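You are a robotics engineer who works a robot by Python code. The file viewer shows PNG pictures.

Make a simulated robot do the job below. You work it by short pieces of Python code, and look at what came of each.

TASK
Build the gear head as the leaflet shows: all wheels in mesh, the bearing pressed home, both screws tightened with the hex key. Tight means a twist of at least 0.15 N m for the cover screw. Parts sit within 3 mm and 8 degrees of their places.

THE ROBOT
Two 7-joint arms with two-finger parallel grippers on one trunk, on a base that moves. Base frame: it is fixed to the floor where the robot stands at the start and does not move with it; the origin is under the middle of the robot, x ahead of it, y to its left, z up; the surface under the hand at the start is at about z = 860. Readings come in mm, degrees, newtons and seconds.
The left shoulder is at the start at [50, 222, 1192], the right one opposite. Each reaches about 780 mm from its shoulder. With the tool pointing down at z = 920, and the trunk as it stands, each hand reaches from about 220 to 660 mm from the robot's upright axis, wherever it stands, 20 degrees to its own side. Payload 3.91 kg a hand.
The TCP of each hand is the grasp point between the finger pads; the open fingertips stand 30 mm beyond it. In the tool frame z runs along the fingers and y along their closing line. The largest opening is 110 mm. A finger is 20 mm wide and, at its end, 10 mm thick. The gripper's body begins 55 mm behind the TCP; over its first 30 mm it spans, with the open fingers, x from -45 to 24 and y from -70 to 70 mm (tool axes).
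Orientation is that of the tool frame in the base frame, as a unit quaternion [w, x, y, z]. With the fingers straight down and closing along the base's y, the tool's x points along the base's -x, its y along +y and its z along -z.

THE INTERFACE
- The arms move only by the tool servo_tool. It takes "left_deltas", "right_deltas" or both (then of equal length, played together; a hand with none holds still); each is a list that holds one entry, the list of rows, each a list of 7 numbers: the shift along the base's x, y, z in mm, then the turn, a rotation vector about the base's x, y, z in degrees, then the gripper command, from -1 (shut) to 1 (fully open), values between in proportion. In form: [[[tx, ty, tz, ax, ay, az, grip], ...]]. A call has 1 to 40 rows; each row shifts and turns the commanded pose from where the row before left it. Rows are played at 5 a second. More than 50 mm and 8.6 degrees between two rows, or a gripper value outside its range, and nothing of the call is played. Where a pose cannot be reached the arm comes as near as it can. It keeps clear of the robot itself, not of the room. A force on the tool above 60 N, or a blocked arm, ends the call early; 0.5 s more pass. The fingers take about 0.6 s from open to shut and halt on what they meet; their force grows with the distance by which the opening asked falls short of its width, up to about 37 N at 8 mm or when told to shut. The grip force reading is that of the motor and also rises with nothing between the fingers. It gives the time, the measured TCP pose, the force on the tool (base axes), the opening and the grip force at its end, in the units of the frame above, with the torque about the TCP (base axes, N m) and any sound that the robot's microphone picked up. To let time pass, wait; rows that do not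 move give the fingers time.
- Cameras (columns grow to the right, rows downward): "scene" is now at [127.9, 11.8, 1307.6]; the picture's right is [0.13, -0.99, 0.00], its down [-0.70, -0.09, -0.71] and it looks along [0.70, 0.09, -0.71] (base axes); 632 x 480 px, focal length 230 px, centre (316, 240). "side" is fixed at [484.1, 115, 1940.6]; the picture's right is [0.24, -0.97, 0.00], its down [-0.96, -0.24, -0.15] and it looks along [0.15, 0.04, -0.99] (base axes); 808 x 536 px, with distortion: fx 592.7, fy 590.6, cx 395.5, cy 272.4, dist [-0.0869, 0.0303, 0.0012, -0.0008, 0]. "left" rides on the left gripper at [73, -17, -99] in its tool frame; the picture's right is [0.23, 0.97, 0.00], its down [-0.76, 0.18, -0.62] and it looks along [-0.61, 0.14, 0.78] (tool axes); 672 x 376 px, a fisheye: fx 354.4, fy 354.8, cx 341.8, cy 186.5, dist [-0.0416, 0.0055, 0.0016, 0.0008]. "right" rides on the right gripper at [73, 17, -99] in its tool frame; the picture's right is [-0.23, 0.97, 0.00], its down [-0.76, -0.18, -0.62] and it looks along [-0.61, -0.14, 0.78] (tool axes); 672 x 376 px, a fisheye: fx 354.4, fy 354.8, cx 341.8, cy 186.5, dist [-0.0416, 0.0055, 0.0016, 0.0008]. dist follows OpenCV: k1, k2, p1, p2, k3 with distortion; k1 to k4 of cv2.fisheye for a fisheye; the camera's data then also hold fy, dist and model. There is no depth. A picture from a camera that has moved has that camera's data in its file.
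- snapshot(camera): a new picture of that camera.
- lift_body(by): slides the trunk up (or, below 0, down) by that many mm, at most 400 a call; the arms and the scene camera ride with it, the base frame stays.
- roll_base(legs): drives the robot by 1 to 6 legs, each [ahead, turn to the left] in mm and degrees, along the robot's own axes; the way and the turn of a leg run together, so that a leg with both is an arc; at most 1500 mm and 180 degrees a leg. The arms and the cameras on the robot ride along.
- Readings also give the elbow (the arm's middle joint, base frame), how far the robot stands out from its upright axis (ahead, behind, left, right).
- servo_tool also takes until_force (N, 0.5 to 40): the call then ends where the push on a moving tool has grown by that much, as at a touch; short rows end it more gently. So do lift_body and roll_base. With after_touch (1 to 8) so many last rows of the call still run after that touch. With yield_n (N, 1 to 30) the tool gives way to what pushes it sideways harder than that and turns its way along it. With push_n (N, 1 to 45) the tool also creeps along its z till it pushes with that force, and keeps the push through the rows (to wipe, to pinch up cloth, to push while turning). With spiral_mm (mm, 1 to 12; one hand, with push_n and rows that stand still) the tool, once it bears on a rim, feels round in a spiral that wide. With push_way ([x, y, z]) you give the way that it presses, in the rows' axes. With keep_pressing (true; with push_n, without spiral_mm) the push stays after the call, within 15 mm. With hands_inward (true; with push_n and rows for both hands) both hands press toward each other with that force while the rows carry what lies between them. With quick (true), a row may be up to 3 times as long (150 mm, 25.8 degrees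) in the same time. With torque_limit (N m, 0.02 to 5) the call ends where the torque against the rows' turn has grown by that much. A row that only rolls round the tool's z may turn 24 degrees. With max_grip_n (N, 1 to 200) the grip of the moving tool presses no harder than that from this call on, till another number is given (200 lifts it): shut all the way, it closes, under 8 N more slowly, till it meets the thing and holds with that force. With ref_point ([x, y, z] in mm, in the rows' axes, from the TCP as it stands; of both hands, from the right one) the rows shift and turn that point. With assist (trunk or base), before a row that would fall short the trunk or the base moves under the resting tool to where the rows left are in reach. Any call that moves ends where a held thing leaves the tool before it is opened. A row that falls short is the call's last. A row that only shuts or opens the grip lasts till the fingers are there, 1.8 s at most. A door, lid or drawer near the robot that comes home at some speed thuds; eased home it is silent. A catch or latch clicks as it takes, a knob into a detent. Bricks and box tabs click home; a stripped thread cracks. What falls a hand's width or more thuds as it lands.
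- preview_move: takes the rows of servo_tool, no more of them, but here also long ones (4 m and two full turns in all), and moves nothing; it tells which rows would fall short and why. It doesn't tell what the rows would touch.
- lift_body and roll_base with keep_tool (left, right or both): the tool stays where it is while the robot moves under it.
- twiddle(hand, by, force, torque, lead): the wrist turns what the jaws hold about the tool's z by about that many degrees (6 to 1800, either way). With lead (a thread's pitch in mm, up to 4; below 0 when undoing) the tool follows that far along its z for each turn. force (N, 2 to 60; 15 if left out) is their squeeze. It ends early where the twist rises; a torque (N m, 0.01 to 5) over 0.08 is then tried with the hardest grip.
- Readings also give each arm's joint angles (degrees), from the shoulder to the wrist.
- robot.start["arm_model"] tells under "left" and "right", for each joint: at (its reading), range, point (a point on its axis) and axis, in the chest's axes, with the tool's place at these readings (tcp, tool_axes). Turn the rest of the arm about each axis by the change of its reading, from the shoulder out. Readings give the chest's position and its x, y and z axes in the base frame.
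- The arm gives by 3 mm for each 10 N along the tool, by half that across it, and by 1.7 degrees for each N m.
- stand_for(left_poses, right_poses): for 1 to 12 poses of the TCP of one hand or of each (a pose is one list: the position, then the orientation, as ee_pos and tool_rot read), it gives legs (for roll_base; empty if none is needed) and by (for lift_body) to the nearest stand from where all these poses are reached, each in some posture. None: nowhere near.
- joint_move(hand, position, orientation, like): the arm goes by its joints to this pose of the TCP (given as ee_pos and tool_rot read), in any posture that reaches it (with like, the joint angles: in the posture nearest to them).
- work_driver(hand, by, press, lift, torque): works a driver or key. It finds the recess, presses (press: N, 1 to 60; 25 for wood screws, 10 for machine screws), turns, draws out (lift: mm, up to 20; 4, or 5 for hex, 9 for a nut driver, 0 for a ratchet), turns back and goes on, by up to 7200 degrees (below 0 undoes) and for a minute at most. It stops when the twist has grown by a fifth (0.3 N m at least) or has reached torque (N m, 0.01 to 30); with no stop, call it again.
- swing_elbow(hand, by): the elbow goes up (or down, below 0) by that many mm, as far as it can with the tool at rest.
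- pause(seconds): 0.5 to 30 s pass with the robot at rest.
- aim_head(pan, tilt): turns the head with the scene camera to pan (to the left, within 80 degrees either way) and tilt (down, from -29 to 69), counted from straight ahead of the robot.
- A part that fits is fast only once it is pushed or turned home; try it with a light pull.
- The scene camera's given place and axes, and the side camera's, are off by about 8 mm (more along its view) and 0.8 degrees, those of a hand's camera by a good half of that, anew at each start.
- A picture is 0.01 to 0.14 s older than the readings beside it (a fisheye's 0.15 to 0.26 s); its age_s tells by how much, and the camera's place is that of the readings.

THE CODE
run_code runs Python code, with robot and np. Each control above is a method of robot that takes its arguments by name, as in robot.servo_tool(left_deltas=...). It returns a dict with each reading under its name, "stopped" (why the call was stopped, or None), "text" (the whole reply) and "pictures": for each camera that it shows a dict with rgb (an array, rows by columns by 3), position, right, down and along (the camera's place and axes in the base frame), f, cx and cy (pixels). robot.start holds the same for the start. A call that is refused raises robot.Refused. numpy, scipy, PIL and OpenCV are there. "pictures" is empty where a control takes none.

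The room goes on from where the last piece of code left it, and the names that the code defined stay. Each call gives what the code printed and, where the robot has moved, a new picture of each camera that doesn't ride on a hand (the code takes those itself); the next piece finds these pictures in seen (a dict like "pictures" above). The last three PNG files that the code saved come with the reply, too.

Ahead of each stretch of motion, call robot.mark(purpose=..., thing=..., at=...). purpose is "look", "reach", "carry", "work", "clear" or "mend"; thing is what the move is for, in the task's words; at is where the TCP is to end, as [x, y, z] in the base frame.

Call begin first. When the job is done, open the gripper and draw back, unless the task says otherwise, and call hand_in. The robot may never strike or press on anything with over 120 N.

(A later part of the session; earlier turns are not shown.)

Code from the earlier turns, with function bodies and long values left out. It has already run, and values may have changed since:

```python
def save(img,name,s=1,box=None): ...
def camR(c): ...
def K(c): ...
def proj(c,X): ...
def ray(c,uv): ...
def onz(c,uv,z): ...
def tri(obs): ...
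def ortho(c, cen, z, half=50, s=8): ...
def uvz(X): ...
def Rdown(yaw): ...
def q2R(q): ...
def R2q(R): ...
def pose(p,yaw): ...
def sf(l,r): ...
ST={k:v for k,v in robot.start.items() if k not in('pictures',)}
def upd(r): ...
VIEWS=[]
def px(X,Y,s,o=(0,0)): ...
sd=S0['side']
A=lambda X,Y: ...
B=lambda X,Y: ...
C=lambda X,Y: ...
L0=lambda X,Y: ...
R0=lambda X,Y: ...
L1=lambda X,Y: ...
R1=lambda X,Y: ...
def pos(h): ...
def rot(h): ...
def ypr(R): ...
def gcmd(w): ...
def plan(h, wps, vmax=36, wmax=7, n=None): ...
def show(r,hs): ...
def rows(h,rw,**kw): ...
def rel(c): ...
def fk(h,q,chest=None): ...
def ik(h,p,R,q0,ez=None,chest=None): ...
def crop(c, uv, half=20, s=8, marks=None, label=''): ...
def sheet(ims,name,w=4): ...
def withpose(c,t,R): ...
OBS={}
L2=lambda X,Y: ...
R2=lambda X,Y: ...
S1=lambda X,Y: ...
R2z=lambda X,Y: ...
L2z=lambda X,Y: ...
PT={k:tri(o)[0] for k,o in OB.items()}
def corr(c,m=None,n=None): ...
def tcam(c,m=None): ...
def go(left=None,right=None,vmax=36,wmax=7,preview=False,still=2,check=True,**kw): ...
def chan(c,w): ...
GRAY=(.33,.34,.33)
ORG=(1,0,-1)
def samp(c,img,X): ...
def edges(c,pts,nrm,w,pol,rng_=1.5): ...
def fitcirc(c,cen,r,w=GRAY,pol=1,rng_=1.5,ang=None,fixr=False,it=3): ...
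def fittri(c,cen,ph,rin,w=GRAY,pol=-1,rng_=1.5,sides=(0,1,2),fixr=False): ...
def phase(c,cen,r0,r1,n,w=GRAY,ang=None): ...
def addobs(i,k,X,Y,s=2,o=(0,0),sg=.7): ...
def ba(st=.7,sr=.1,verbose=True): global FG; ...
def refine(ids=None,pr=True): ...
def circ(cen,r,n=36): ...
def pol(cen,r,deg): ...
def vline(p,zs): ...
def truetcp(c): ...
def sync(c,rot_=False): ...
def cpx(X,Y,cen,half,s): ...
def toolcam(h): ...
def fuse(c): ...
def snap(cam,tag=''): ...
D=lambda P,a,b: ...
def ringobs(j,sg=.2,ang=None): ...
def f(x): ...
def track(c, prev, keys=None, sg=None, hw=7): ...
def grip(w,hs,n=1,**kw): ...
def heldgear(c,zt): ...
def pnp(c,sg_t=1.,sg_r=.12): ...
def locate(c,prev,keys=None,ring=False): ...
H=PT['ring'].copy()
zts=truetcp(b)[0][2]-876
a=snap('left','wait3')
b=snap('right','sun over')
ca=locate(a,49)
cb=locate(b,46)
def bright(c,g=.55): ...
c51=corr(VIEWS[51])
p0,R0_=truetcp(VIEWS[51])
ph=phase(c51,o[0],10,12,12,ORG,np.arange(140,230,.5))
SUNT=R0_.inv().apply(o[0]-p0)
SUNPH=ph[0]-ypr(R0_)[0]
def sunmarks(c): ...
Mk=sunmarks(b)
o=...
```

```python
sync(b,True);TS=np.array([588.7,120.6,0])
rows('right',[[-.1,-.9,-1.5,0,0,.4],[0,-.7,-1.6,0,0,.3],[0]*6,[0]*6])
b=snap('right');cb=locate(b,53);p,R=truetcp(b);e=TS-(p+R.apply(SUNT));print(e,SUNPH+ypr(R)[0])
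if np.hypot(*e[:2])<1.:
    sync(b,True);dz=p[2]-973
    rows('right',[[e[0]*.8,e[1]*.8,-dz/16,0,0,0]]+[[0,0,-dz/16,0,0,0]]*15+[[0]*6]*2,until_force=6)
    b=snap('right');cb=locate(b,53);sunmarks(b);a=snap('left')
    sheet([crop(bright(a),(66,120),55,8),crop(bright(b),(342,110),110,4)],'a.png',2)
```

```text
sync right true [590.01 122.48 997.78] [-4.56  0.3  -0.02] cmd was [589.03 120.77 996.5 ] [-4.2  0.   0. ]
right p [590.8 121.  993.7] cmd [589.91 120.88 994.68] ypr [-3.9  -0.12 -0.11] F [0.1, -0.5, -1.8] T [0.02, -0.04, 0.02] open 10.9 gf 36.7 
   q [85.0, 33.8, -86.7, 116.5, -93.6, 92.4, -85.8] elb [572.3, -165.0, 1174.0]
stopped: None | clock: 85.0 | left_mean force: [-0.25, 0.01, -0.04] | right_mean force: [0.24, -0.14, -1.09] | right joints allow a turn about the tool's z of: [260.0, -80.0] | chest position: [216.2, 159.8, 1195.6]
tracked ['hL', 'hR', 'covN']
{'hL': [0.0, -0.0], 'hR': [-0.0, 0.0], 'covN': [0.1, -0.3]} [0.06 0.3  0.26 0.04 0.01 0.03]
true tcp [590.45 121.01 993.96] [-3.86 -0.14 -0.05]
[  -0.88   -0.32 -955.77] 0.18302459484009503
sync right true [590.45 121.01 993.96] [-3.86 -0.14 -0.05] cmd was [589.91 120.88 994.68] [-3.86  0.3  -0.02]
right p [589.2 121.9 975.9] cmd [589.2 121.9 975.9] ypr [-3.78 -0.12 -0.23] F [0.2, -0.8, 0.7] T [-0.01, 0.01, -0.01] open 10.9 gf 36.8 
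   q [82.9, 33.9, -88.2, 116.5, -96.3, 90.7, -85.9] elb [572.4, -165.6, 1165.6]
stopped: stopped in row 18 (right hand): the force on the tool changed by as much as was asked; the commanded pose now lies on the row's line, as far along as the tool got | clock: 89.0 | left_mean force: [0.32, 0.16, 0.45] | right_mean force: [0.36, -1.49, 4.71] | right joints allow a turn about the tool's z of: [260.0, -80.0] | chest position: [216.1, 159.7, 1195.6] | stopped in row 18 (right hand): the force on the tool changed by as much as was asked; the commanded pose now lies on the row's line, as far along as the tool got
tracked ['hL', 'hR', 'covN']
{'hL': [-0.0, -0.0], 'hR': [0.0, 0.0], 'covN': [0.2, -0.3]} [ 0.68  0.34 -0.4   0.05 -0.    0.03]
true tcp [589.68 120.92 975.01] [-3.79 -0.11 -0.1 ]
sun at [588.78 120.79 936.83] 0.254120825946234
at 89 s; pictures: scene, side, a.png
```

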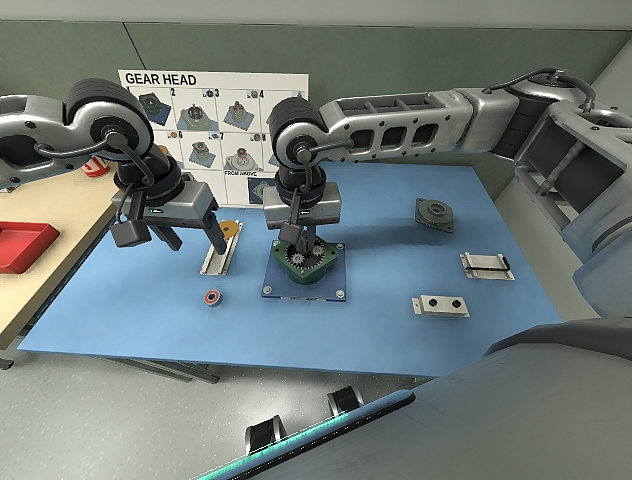

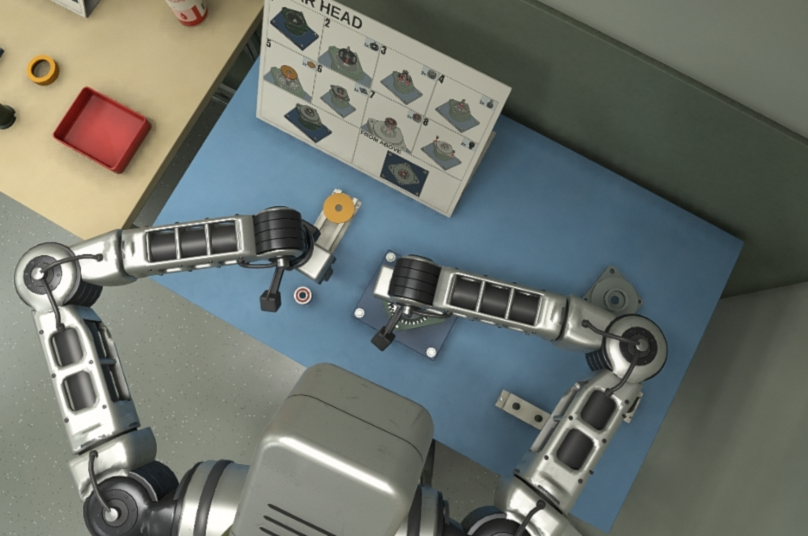

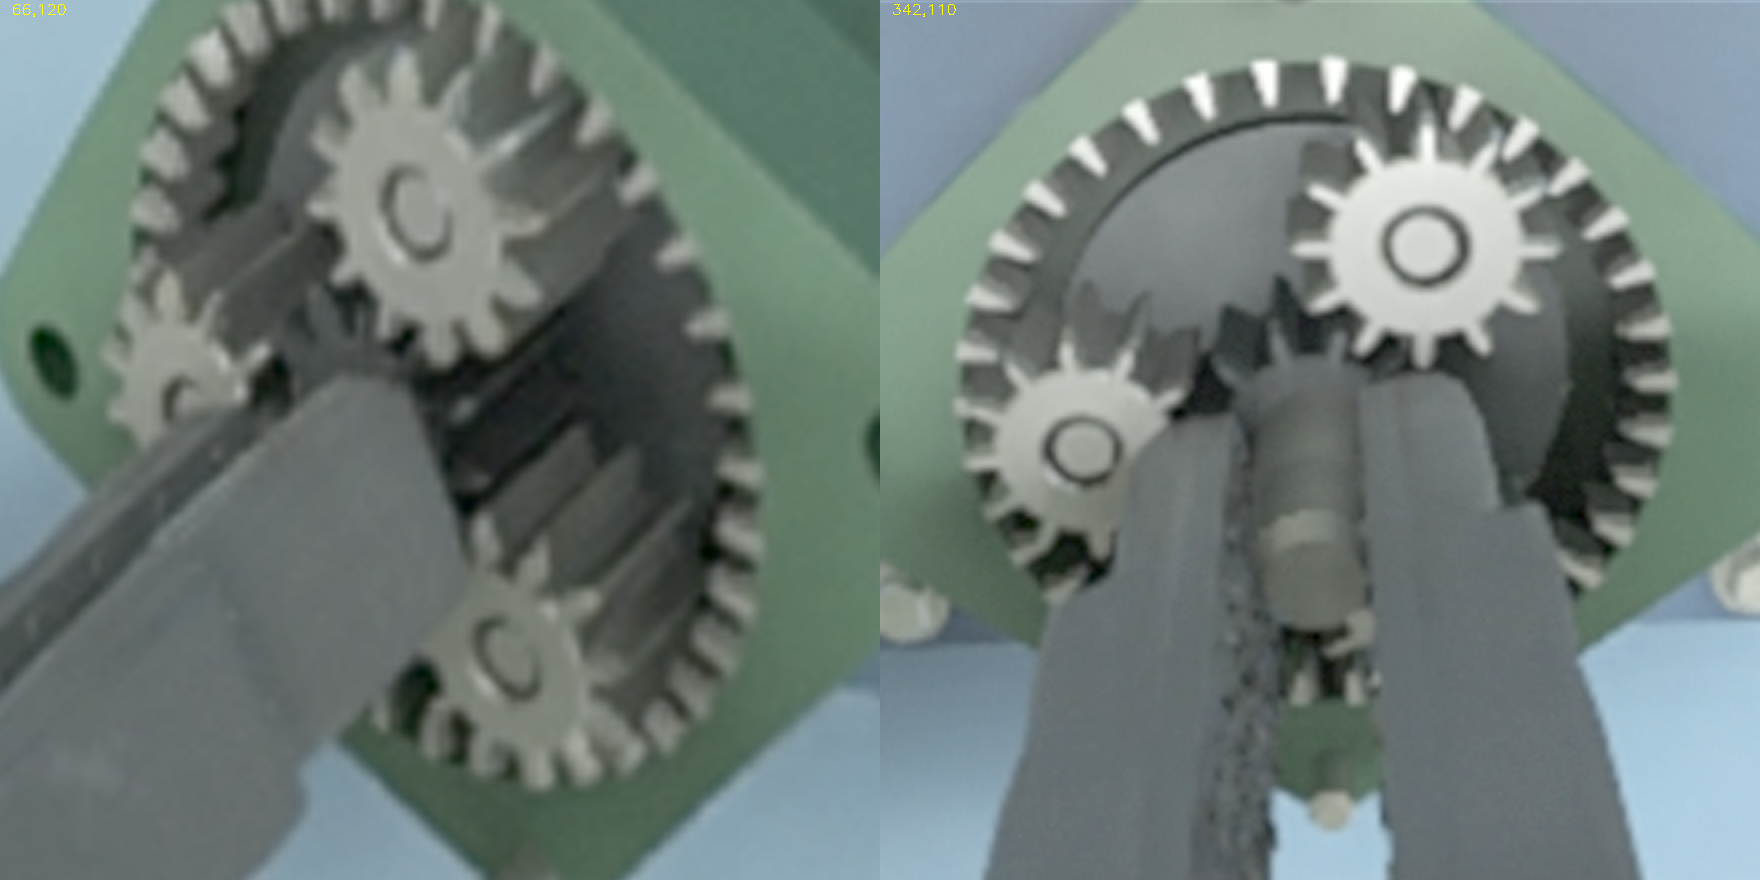

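```python
sync(b,True);sync(VIEWS[52],True)
robot.mark(purpose='clear',thing='sun wheel',at=[590,121,1005])
rows('right',[[0,0,0,0,0,0,24],[0,0,1,0,0,0,24],[0,0,6,0,0,0,24],[0,0,12,0,0,0,24],[0,0,11,0,0,0,24]])
W=PT['was'].copy()
robot.mark(purpose='reach',thing='washer',at=(W+[0,0,25.5]).tolist())
go([(W+[-25,3,90],-14.7,72),(W+[0,0,48],None,None)],[((595,40,1012),0,40),((605,-75,1005),0,54)],vmax=30)
a=snap('left','was pre');b=snap('right','sun in');print(a['id'])
cb=locate(b,24,['hR','bBR','dB','covN'])
ca=corr(a);print(fitcirc(ca,W,29,ORG,-1,3),truetcp(a)[0],W)
save(np.vstack([a['rgb'],b['rgb']]),'c.png',2)
sheet([crop(ca,proj(ca,W)[0],88,5),crop(bright(cb),proj(cb,H+[0,0,15])[0],55,8)],'a.png',2)
```

```text
sync right true [589.68 120.92 975.01] [-3.79 -0.11 -0.1 ] cmd was [589.2 121.9 975.9] [-3.78 -0.12 -0.23]
sync left true [ 603.35  304.44 1000.77] [-16.8   -0.04  -0.29] cmd was [ 605.  305. 1000.] [-17.   0.   0.]
right p [ 586.9  120.9 1004.9] cmd [ 589.68  120.92 1005.01] ypr [-3.9  -0.11  0.  ] F [-0.2, 0.6, -0.6] T [0.0, 0.02, 0.01] open 23.6 gf 0.1 
   q [85.9, 34.0, -85.5, 117.2, -92.2, 93.6, -85.3] elb [574.5, -168.4, 1176.1]
stopped: None | clock: 90.7 | right joints allow a turn about the tool's z of: [260.0, -80.0] | chest position: [216.1, 159.7, 1195.6]
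left p [728.4 292.1 918.9] cmd [729.55 293.02 920.32] ypr [-14.48   0.11  -0.01] F [-0.4, 0.5, 0.1] T [-0.01, 0.0, -0.02] open 71.4 gf 0.1 
   q [82.8, 14.5, -95.2, 67.3, -93.8, 81.0, -149.0] elb [517.0, 482.0, 1157.2]
right p [ 604.6  -75.9 1004.4] cmd [ 605.  -75. 1005.] ypr [0.   0.11 0.11] F [-0.5, 0.3, -1.1] T [0.02, 0.01, -0.05] open 53.7 gf 0.1 
   q [82.5, 72.5, -81.8, 124.1, -91.2, 92.1, -120.7] elb [441.5, -313.9, 1184.6]
stopped: None | clock: 93.0 | left_mean force: [0.57, 0.72, -0.21] | right_mean force: [0.06, -0.79, 0.43] | left joints allow a turn about the tool's z of: [20.0, -320.0] | right joints allow a turn about the tool's z of: [290.0, -50.0] | chest position: [216.2, 159.9, 1195.6]
57
tracked ['bBR', 'dB', 'covN']
{'bBR': [1.1, 1.7], 'dB': [-0.3, -0.7], 'covN': [-0.1, 0.2]} [-0.38 -0.13 -0.44 -0.06  0.01  0.06]
true tcp [ 604.73  -76.83 1003.78] [0.09 0.08 0.05]
(array([729.06, 293.48, 872.32]), 28.78, 0.089, 60) [728.58 291.93 919.33] [729.55 293.02 872.32]
at 93 s; pictures: scene, side, c.png, a.png
```

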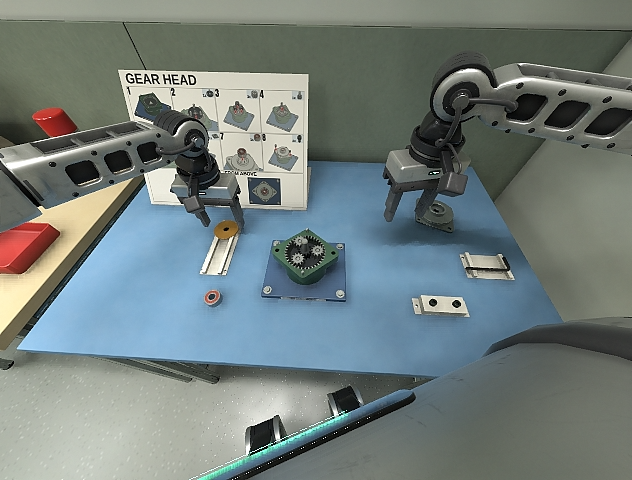

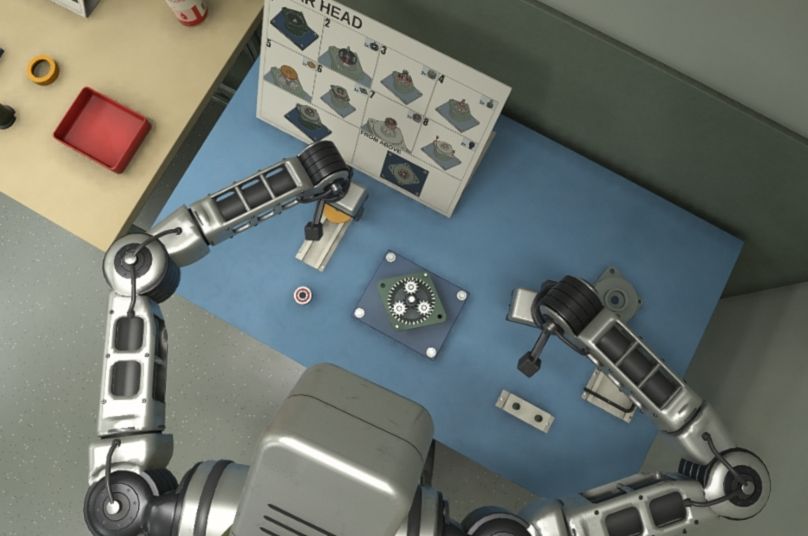

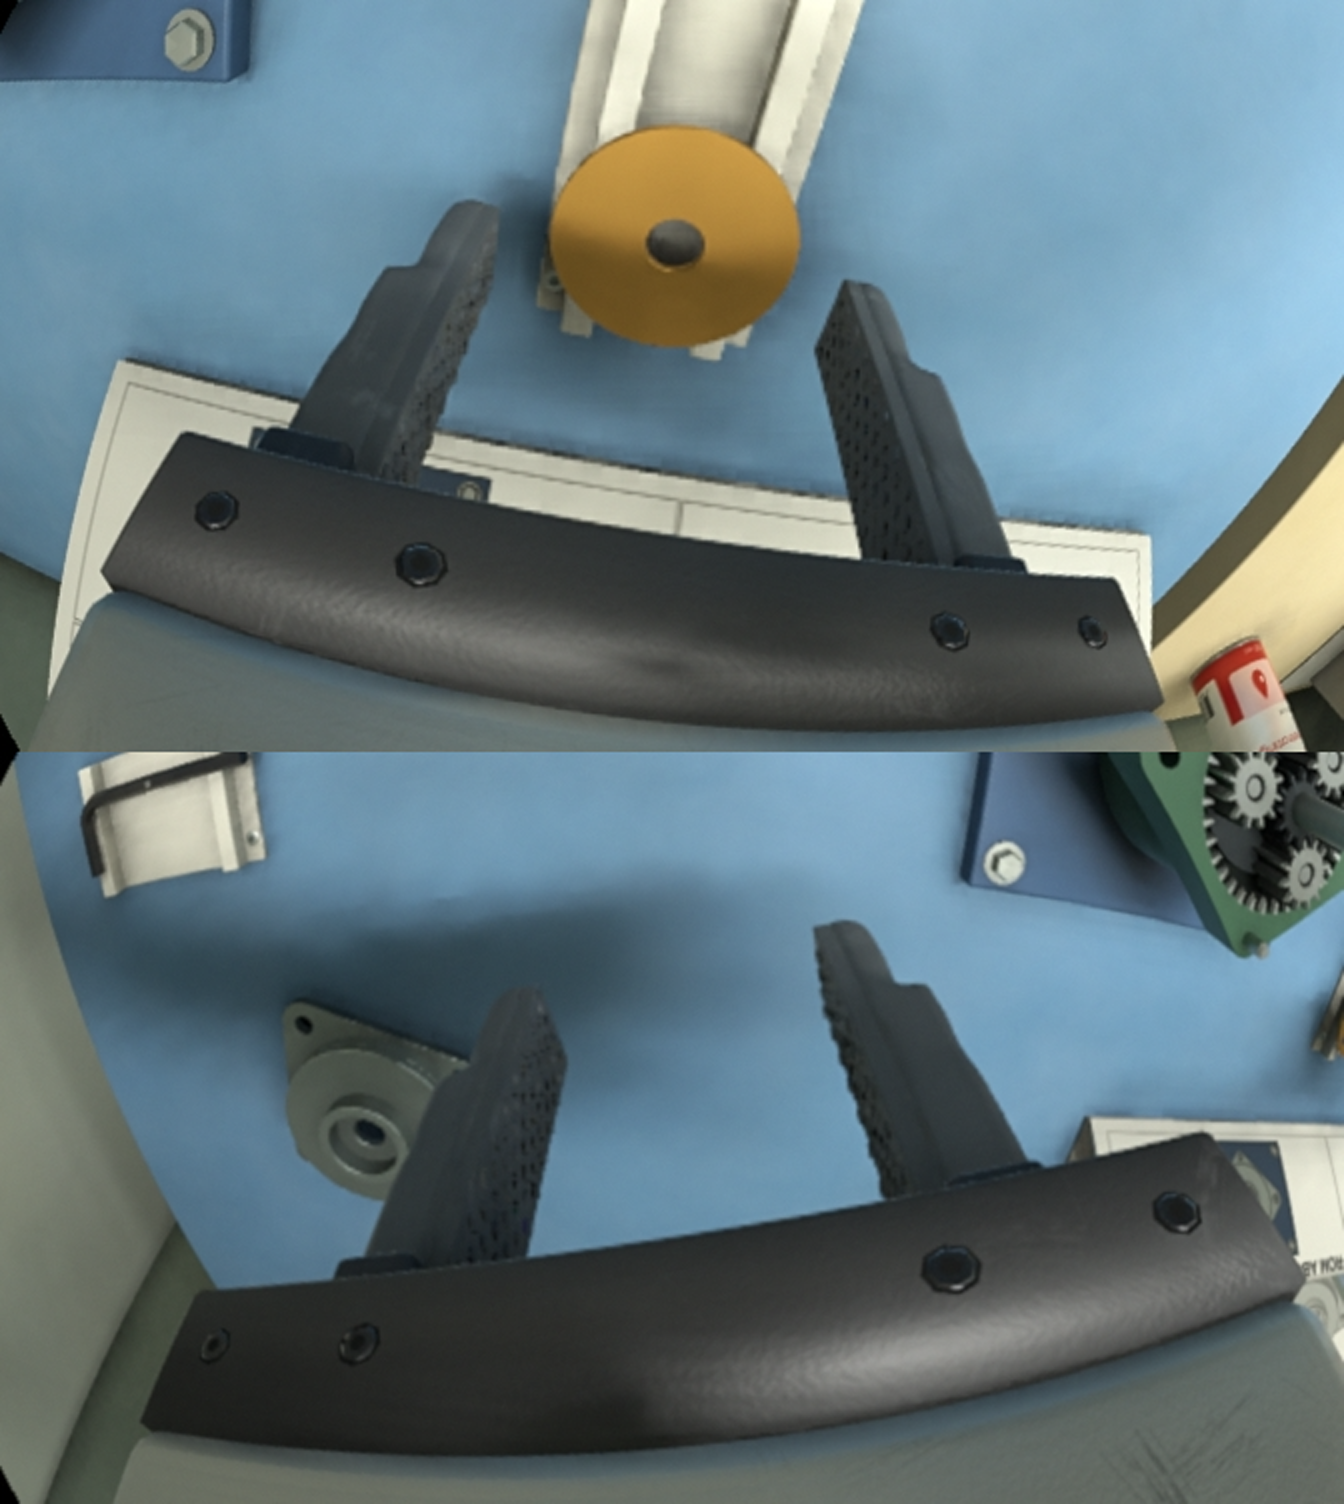

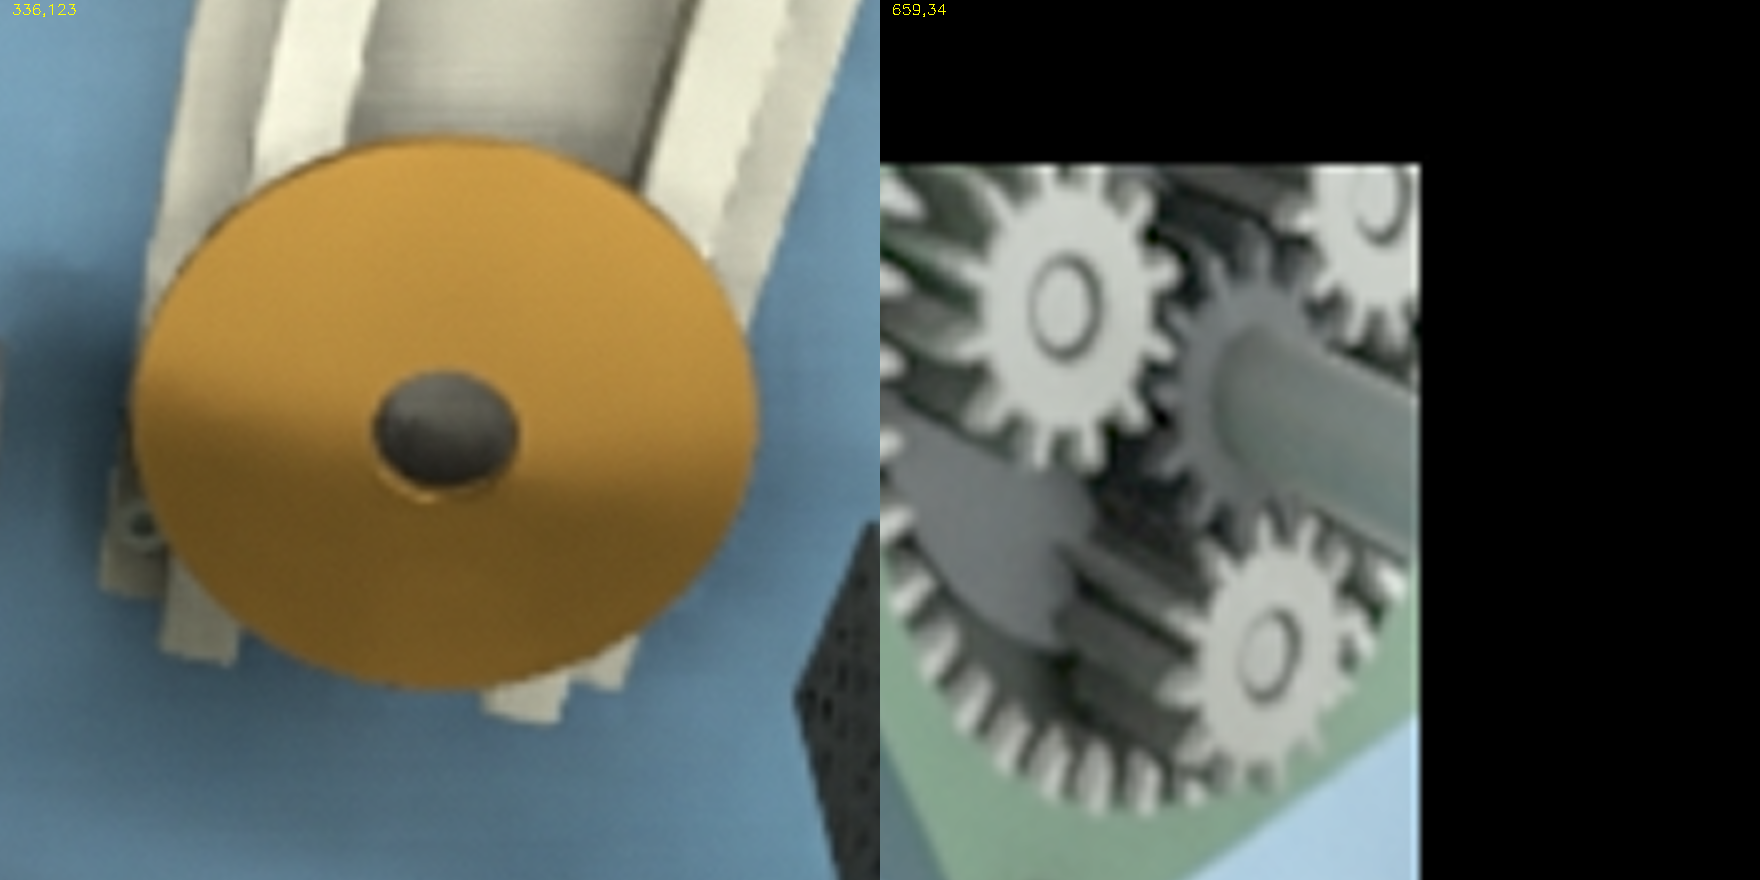

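```python
sync(VIEWS[57],True)
go([((729.4,293.2,896.8),-14.7,66)],vmax=10,still=1)
grip(0,['left'],max_grip_n=25)
assert 54<ST['left_opening']<60
a=snap('left','was gripped');p0,R0_=truetcp(a);print(p0,fitcirc(corr(a),W,29,ORG,-1,3))
robot.mark(purpose='carry',thing='washer',at=[H[0],H[1],968])
go([((727,291,925),None,None)],vmax=15)
a2=snap('left')
sheet([crop(a,(332,140),88,5),crop(a2,(332,140),88,5)],'a.png',2)
```

```text
sync left true [728.58 291.93 919.33] [-14.54   0.07   0.01] cmd was [729.55 293.02 920.32] [-14.7   0.    0. ]
left p [730.6 294.3 898. ] cmd [729.4 293.2 896.8] ypr [-14.48   0.13   0.1 ] F [0.6, 0.1, 0.2] T [0.0, 0.01, 0.03] open 67.8 gf 0.0 
   q [80.7, 13.7, -96.0, 65.0, -94.9, 78.9, -150.2] elb [517.1, 476.5, 1146.3]
stopped: None | clock: 94.3 | left joints allow a turn about the tool's z of: [20.0, -320.0] | chest position: [216.2, 159.8, 1195.6]
left p [730.5 294.1 898. ] cmd [729.4 293.2 896.8] ypr [-14.93   0.13   0.1 ] F [-0.9, -0.1, -0.3] T [0.04, -0.04, -0.03] open 56.9 gf 21.4 
   q [80.7, 13.7, -96.0, 65.0, -94.8, 78.9, -150.5] elb [517.1, 476.5, 1146.3]
stopped: None | clock: 95.2 | left_mean force: [-0.19, 0.1, 0.29] | right_mean force: [-0.16, -0.31, 0.32] | left joints allow a turn about the tool's z of: [20.0, -320.0] | chest position: [216.2, 159.8, 1195.6]
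[731.57 293.61 897.93] (array([730.21, 294.08, 872.32]), 29.1, 0.126, 60)
left p [729.7 290.7 925.2] cmd [727. 291. 925.] ypr [-14.93   0.13   0.1 ] F [0.1, 0.3, -0.4] T [0.01, -0.01, -0.01] open 56.9 gf 21.6 
   q [83.3, 14.5, -94.9, 67.6, -93.6, 81.6, -149.1] elb [516.7, 480.0, 1160.8]
stopped: None | clock: 96.5 | left_mean force: [-0.11, -0.14, -0.73] | right_mean force: [-0.01, -0.23, -0.2] | left joints allow a turn about the tool's z of: [20.0, -320.0] | chest position: [216.3, 159.8, 1195.6]
at 97 s; pictures: scene, side, a.png
```

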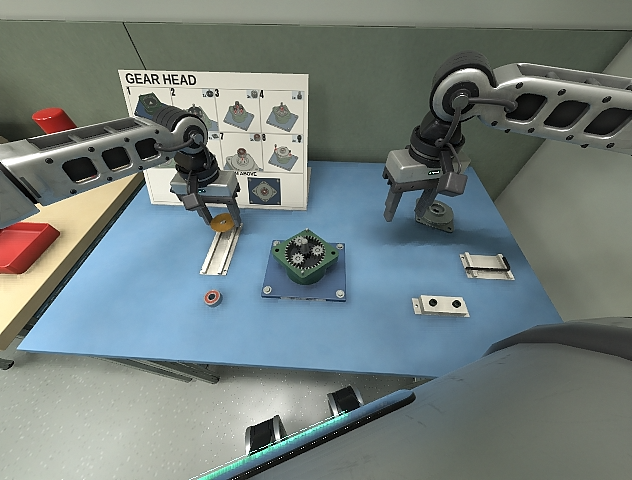

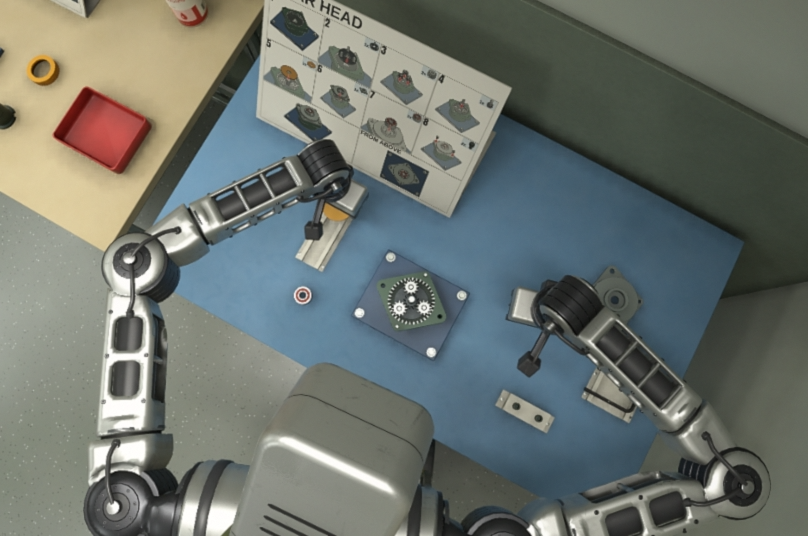

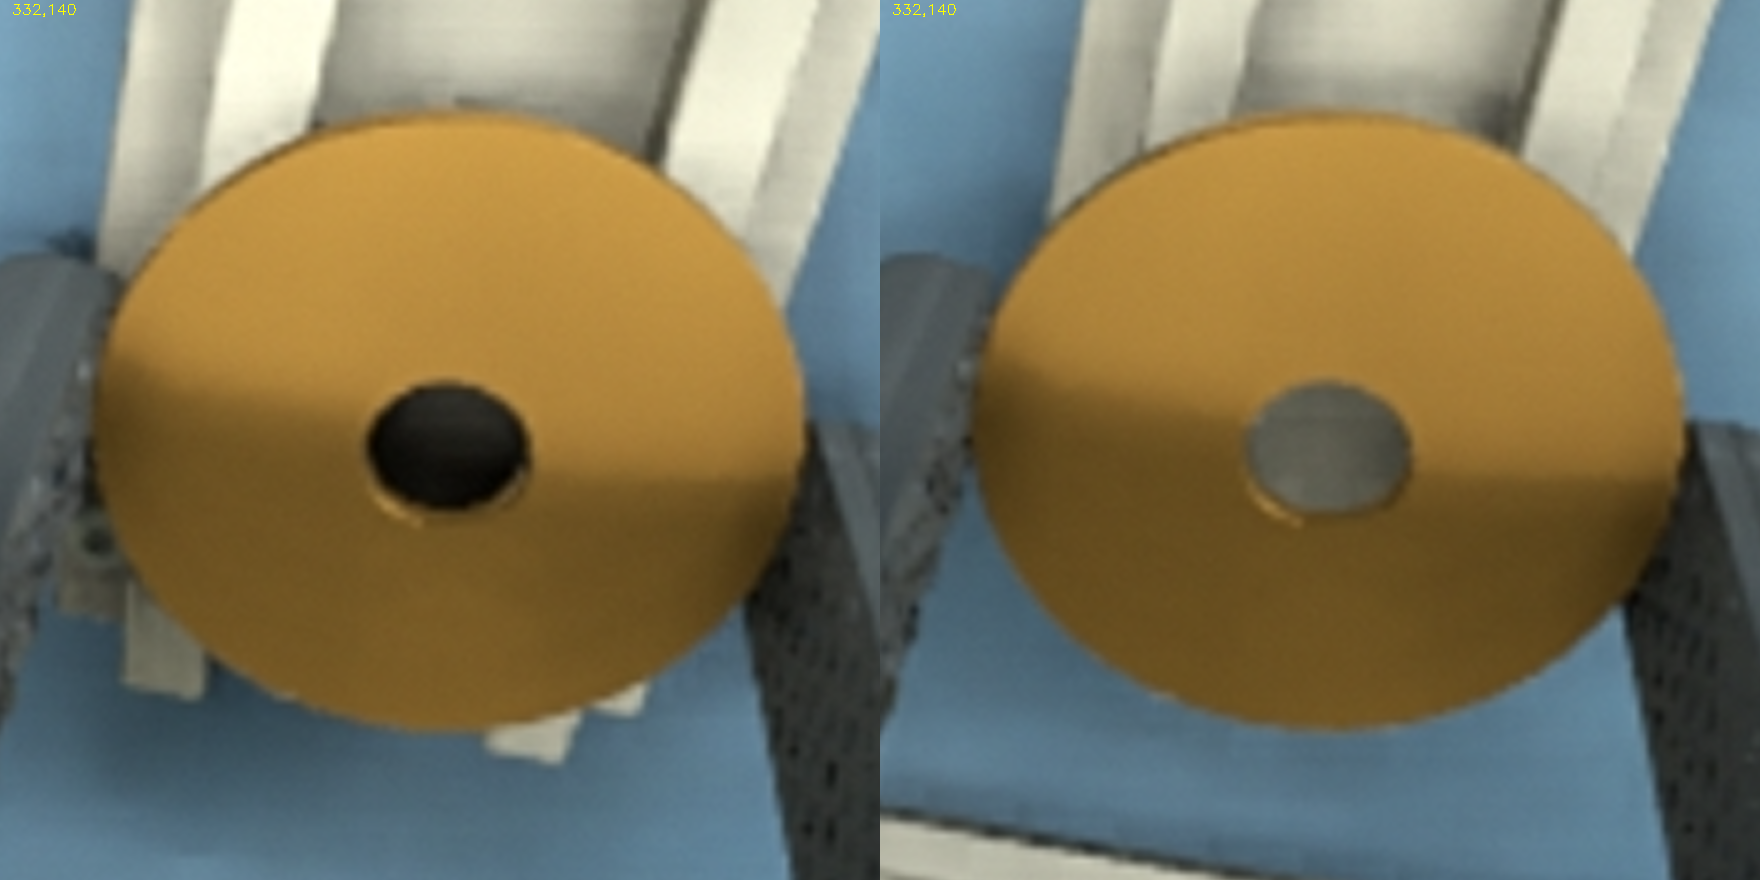

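```python
sync(a2,True);WT=R0_.inv().apply(np.array([730.21+.45,294.08-.1,872.32])-p0);print(WT)
go([((705,265,985),None,None),((H[0]+20,H[1]+25,1010),None,None),((H[0]+.9,H[1]-.3,1003),None,None),((H[0]+.9,H[1]-.3,997.5),None,None)],vmax=26)
a=snap('left','was over');print(a['id']);ca=locate(a,38,['hL','hR','dB','dF','bea','bFL','bFR','covN']);p,R=truetcp(a);print('washer',p+R.apply(WT))
o=fitcirc(corr(sd),[*H[:2],965],4.7,GRAY,-1,2)
s=snap('scene');sheet([crop(a,(332,140),110,4,proj(ca,circ([588.8,120.8,965],4.7))),crop(s,(306,245),22,20)],'a.png',2)
```

```text
sync left true [729.16 290.56 925.58] [-14.9    0.12   0.06] cmd was [727. 291. 925.] [-14.7   0.    0. ]
[ 0.94  0.1  25.61]
left p [589.6 120.9 997. ] cmd [589.93 120.47 997.5 ] ypr [-14.93   0.11  -0.01] F [-0.5, 0.0, 0.0] T [0.0, 0.0, -0.02] open 56.9 gf 21.7 
   q [89.9, -0.7, -91.5, 90.0, -90.0, 88.6, -112.0] elb [533.7, 402.8, 1192.7]
stopped: None | clock: 99.6 | left_mean force: [-0.21, -0.63, -0.47] | right_mean force: [0.27, -0.1, 0.23] | left joints allow a turn about the tool's z of: [60.0, -280.0] | chest position: [216.2, 159.7, 1195.6]
61
tracked ['hL', 'hR', 'dF', 'bea', 'bFL', 'covN']
{'hL': [-0.1, 0.0], 'hR': [0.1, -0.0], 'dF': [0.2, -0.5], 'bea': [0.1, 0.0], 'bFL': [0.1, -0.1], 'covN': [-0.1, 0.5]} [-0.45  0.7  -0.27  0.07  0.01  0.02]
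true tcp [588.38 120.86 996.74] [-14.92   0.17   0.04]
washer [587.43 121.24 971.13]
at 100 s; pictures: scene, side, a.png
```

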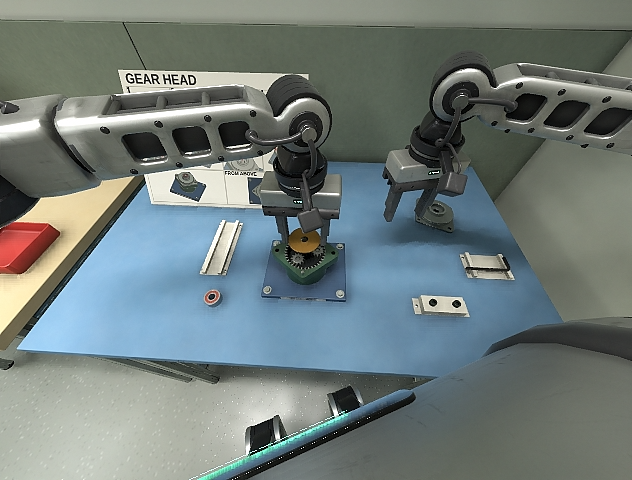

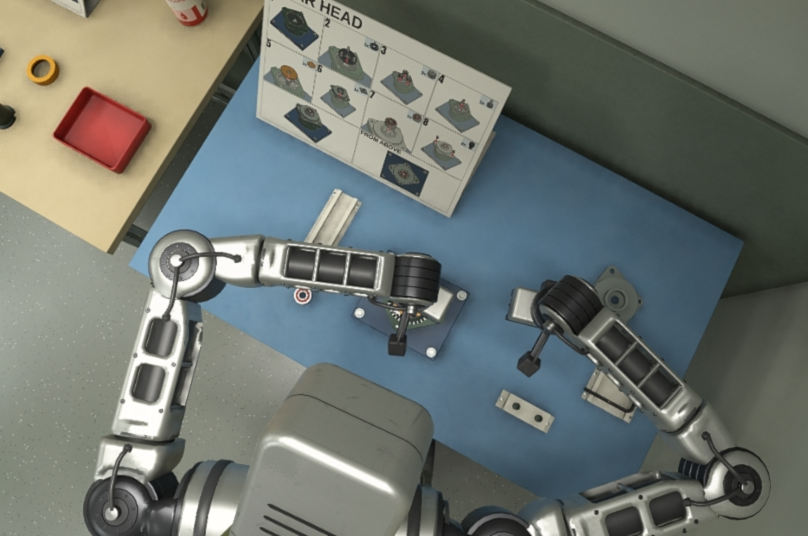

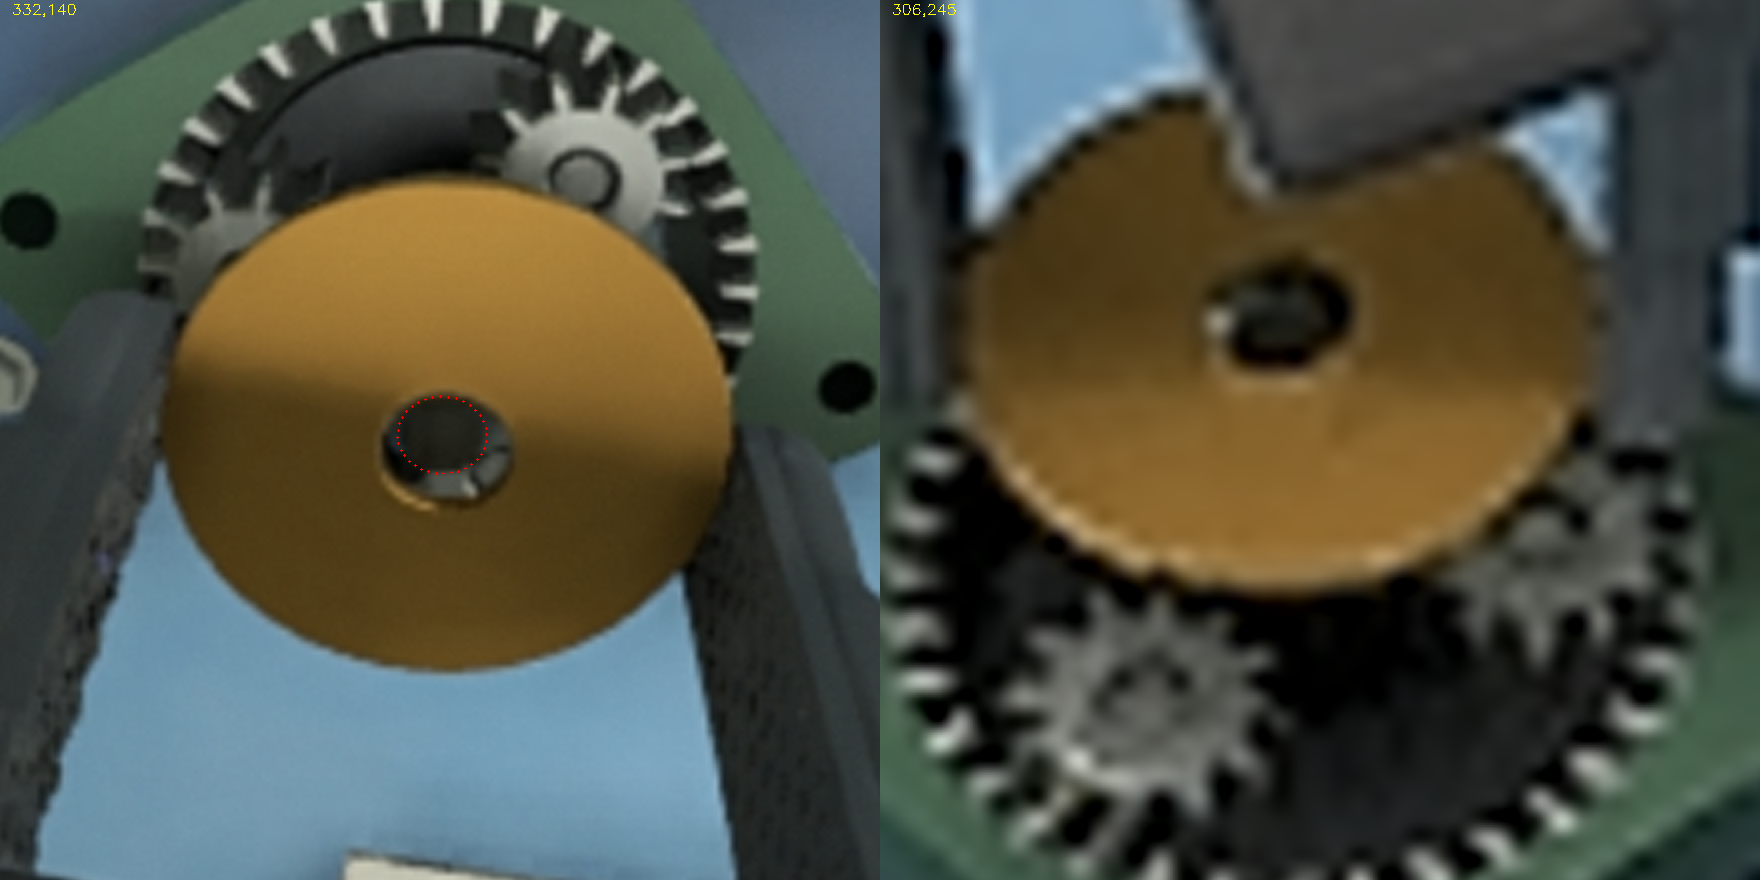

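```python
sync(a,True);SH=np.array([588.8,120.8,0])
rows('left',[[.7,-.2,-1.2,0,0,0],[.5,-.2,-1.2,0,0,0],[0]*6,[0]*6])
a=snap('left');ca=locate(a,61);p,R=truetcp(a);e=SH-(p+R.apply(WT));print(e)
if np.hypot(*e[:2])<1.1:
    sync(a,True);dz=p[2]-968.6-7
    rows('left',[[e[0]*.8,e[1]*.8,-1,0,0,0]]+[[0,0,-1.5,0,0,0]]*4+[[0,0,-dz/8,0,0,0]]*8+[[0]*6]*2,until_force=5)
    a=snap('left');ca=locate(a,61)
    sheet([crop(a,(332,150),110,4)],'a.png',1)
```

```text
sync left true [588.38 120.86 996.74] [-14.92   0.17   0.04] cmd was [589.93 120.47 997.5 ] [-14.9    0.12   0.06]
left p [590.6 121.4 994.7] cmd [589.58 120.46 994.34] ypr [-14.93   0.11  -0.01] F [-0.7, -0.2, 0.0] T [0.0, 0.02, 0.01] open 56.9 gf 21.9 
   q [89.8, -0.7, -91.6, 89.7, -90.1, 88.4, -112.3] elb [531.7, 405.1, 1190.7]
stopped: None | clock: 100.5 | left_mean force: [0.18, 0.06, -0.32] | right_mean force: [0.28, -0.35, 0.2] | left joints allow a turn about the tool's z of: [60.0, -280.0] | chest position: [216.2, 159.8, 1195.6]
tracked ['hL', 'hR', 'bea', 'bFL', 'covN']
{'hL': [-0.1, 0.1], 'hR': [0.0, -0.1], 'bea': [0.0, -0.0], 'bFL': [0.1, -0.2], 'covN': [-0.1, 0.3]} [-0.5  -0.59 -0.04  0.    0.03 -0.01]
true tcp [590.19 120.91 995.16] [-14.93   0.1    0.05]
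[  -0.47   -0.48 -969.56]
sync left true [590.19 120.91 995.16] [-14.93   0.1    0.05] cmd was [589.58 120.46 994.34] [-14.92   0.17   0.04]
left p [591.1 121.6 969.7] cmd [589.81 120.52 968.6 ] ypr [-14.93   0.11  -0.01] F [0.6, -0.1, 1.3] T [-0.05, 0.0, 0.01] open 56.9 gf 21.8 
   q [87.3, -0.9, -94.0, 89.3, -92.6, 86.0, -112.4] elb [532.1, 402.2, 1178.9]
stopped: None | clock: 103.7 | left_mean force: [-0.36, 0.67, 0.73] | right_mean force: [0.38, -0.01, 0.16] | left joints allow a turn about the tool's z of: [60.0, -280.0] | chest position: [216.1, 159.8, 1195.7]
tracked ['hL', 'hR', 'dF', 'bea', 'bFL']
{'hL': [-0.1, 0.1], 'hR': [0.1, -0.0], 'dF': [-0.1, -0.6], 'bea': [0.0, -0.0], 'bFL': [-0.0, -0.2]} [-0.43 -0.88 -0.72  0.01  0.02 -0.03]
true tcp [590.08 120.6  969.01] [-14.95   0.1   -0.03]
at 104 s; pictures: scene, side, a.png
```

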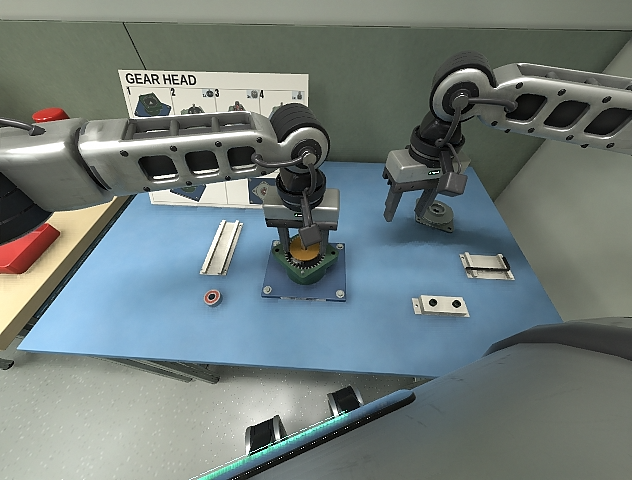

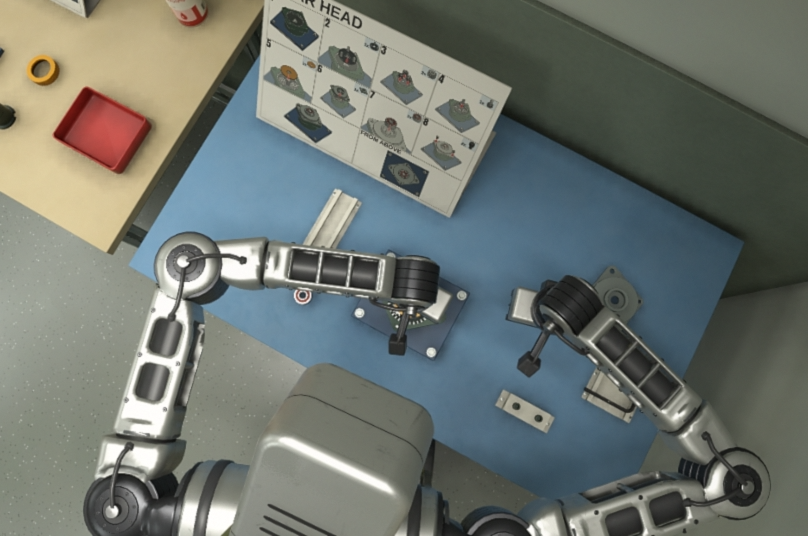

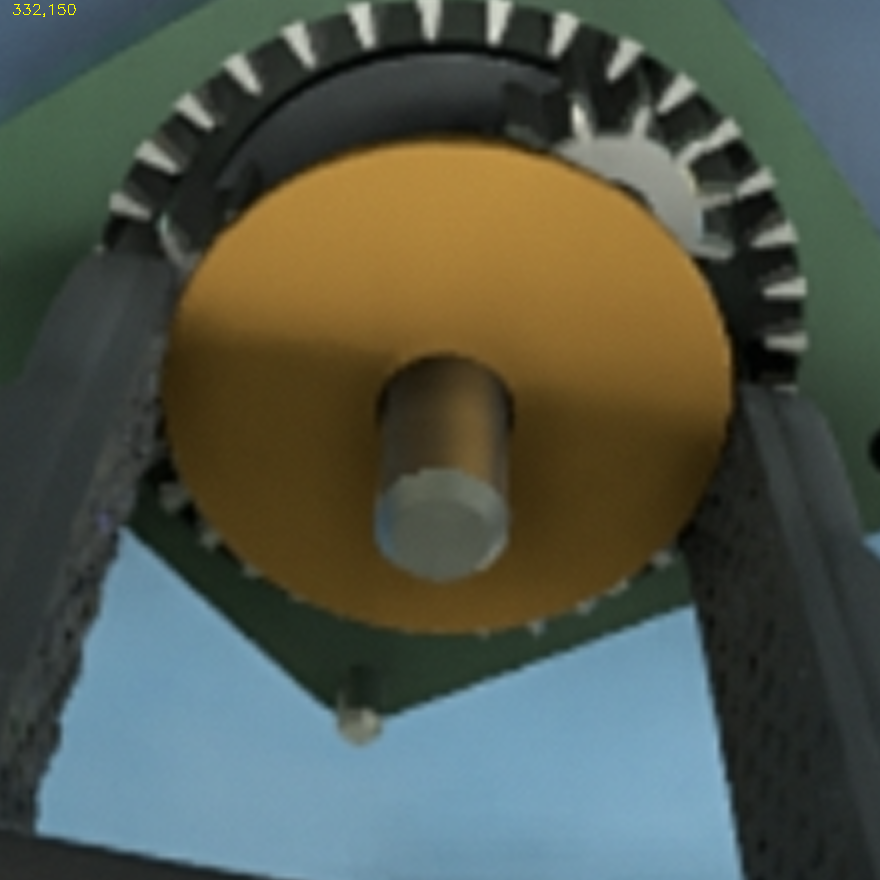

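```python
sync(a,True);sync(VIEWS[58],True)
robot.mark(purpose='clear',thing='washer',at=[590,121,1003])
rows('left',[[0,0,0,0,0,0,68],[0,0,1,0,0,0,68],[0,0,7,0,0,0,68],[0,0,13,0,0,0,68],[0,0,13,0,0,0,68]])
CV=(PT['covN']+PT['covF'])/2
robot.mark(purpose='reach',thing='cover',at=[CV[0],CV[1],908])
go([((585,200,1008),-17,55),((565,305,1000),-20,46)],[((660,-180,995),-40,54),((CV[0],CV[1],965),-63,54),((CV[0],CV[1],940),None,None)],vmax=30)
a=snap('left','was in');b=snap('right','cov pre');print(a['id'])
ca=locate(a,49);cb=corr(b)
save(np.vstack([a['rgb'],b['rgb']]),'c.png',2)
sheet([crop(bright(ca),proj(ca,H+[0,0,15])[0],55,8),crop(bright(cb),(342,100),147,3)[:880,:880]],'a.png',2)
```

```text
sync left true [590.08 120.6  969.01] [-14.95   0.1   -0.03] cmd was [589.81 120.52 968.6 ] [-14.93   0.1    0.05]
sync right true [ 604.73  -76.83 1003.78] [0.09 0.08 0.05] cmd was [ 605.  -75. 1005.] [0. 0. 0.]
left p [ 589.2  121.6 1004.9] cmd [ 590.08  120.6  1003.01] ypr [-14.93   0.11  -0.01] F [-0.5, -0.3, 0.6] T [0.01, -0.01, 0.03] open 68.0 gf 0.1 
   q [90.6, -0.6, -90.9, 89.7, -89.4, 89.1, -112.4] elb [535.2, 405.4, 1198.7]
stopped: None | clock: 105.4 | left joints allow a turn about the tool's z of: [60.0, -280.0] | chest position: [216.2, 159.8, 1195.6]
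left p [565.8 304.5 998.5] cmd [ 565.  305. 1000.] ypr [-19.92  -0.38  -0.17] F [0.0, -0.1, -0.4] T [0.01, -0.02, 0.0] open 46.1 gf 0.0 
   q [90.9, 35.6, -92.3, 117.4, -90.3, 87.8, -125.9] elb [467.8, 577.8, 1202.0]
right p [ 686.  -233.7  940.9] cmd [ 686.37 -235.67  940.  ] ypr [-63.19   0.26  -0.02] F [0.4, 0.0, 0.0] T [0.0, -0.01, 0.03] open 53.7 gf 0.0 
   q [77.6, 77.5, -87.2, 92.2, -92.9, 80.9, -94.2] elb [416.7, -326.4, 1181.7]
stopped: None | clock: 108.3 | left_mean force: [0.0, -0.15, 0.19] | right_mean force: [0.08, 0.15, -0.3] | left joints allow a turn about the tool's z of: [40.0, -290.0] | right joints allow a turn about the tool's z of: [260.0, -70.0] | chest position: [216.2, 159.7, 1195.6]
65
tracked ['hL', 'dF', 'bFR']
{'hL': [-0.0, 0.0], 'dF': [-0.1, 0.0], 'bFR': [0.4, -0.3]} [ 0.12 -0.01  0.2   0.02 -0.02 -0.02]
true tcp [566.02 304.17 998.73] [-19.89  -0.38  -0.11]
at 108 s; pictures: scene, side, c.png, a.png
```

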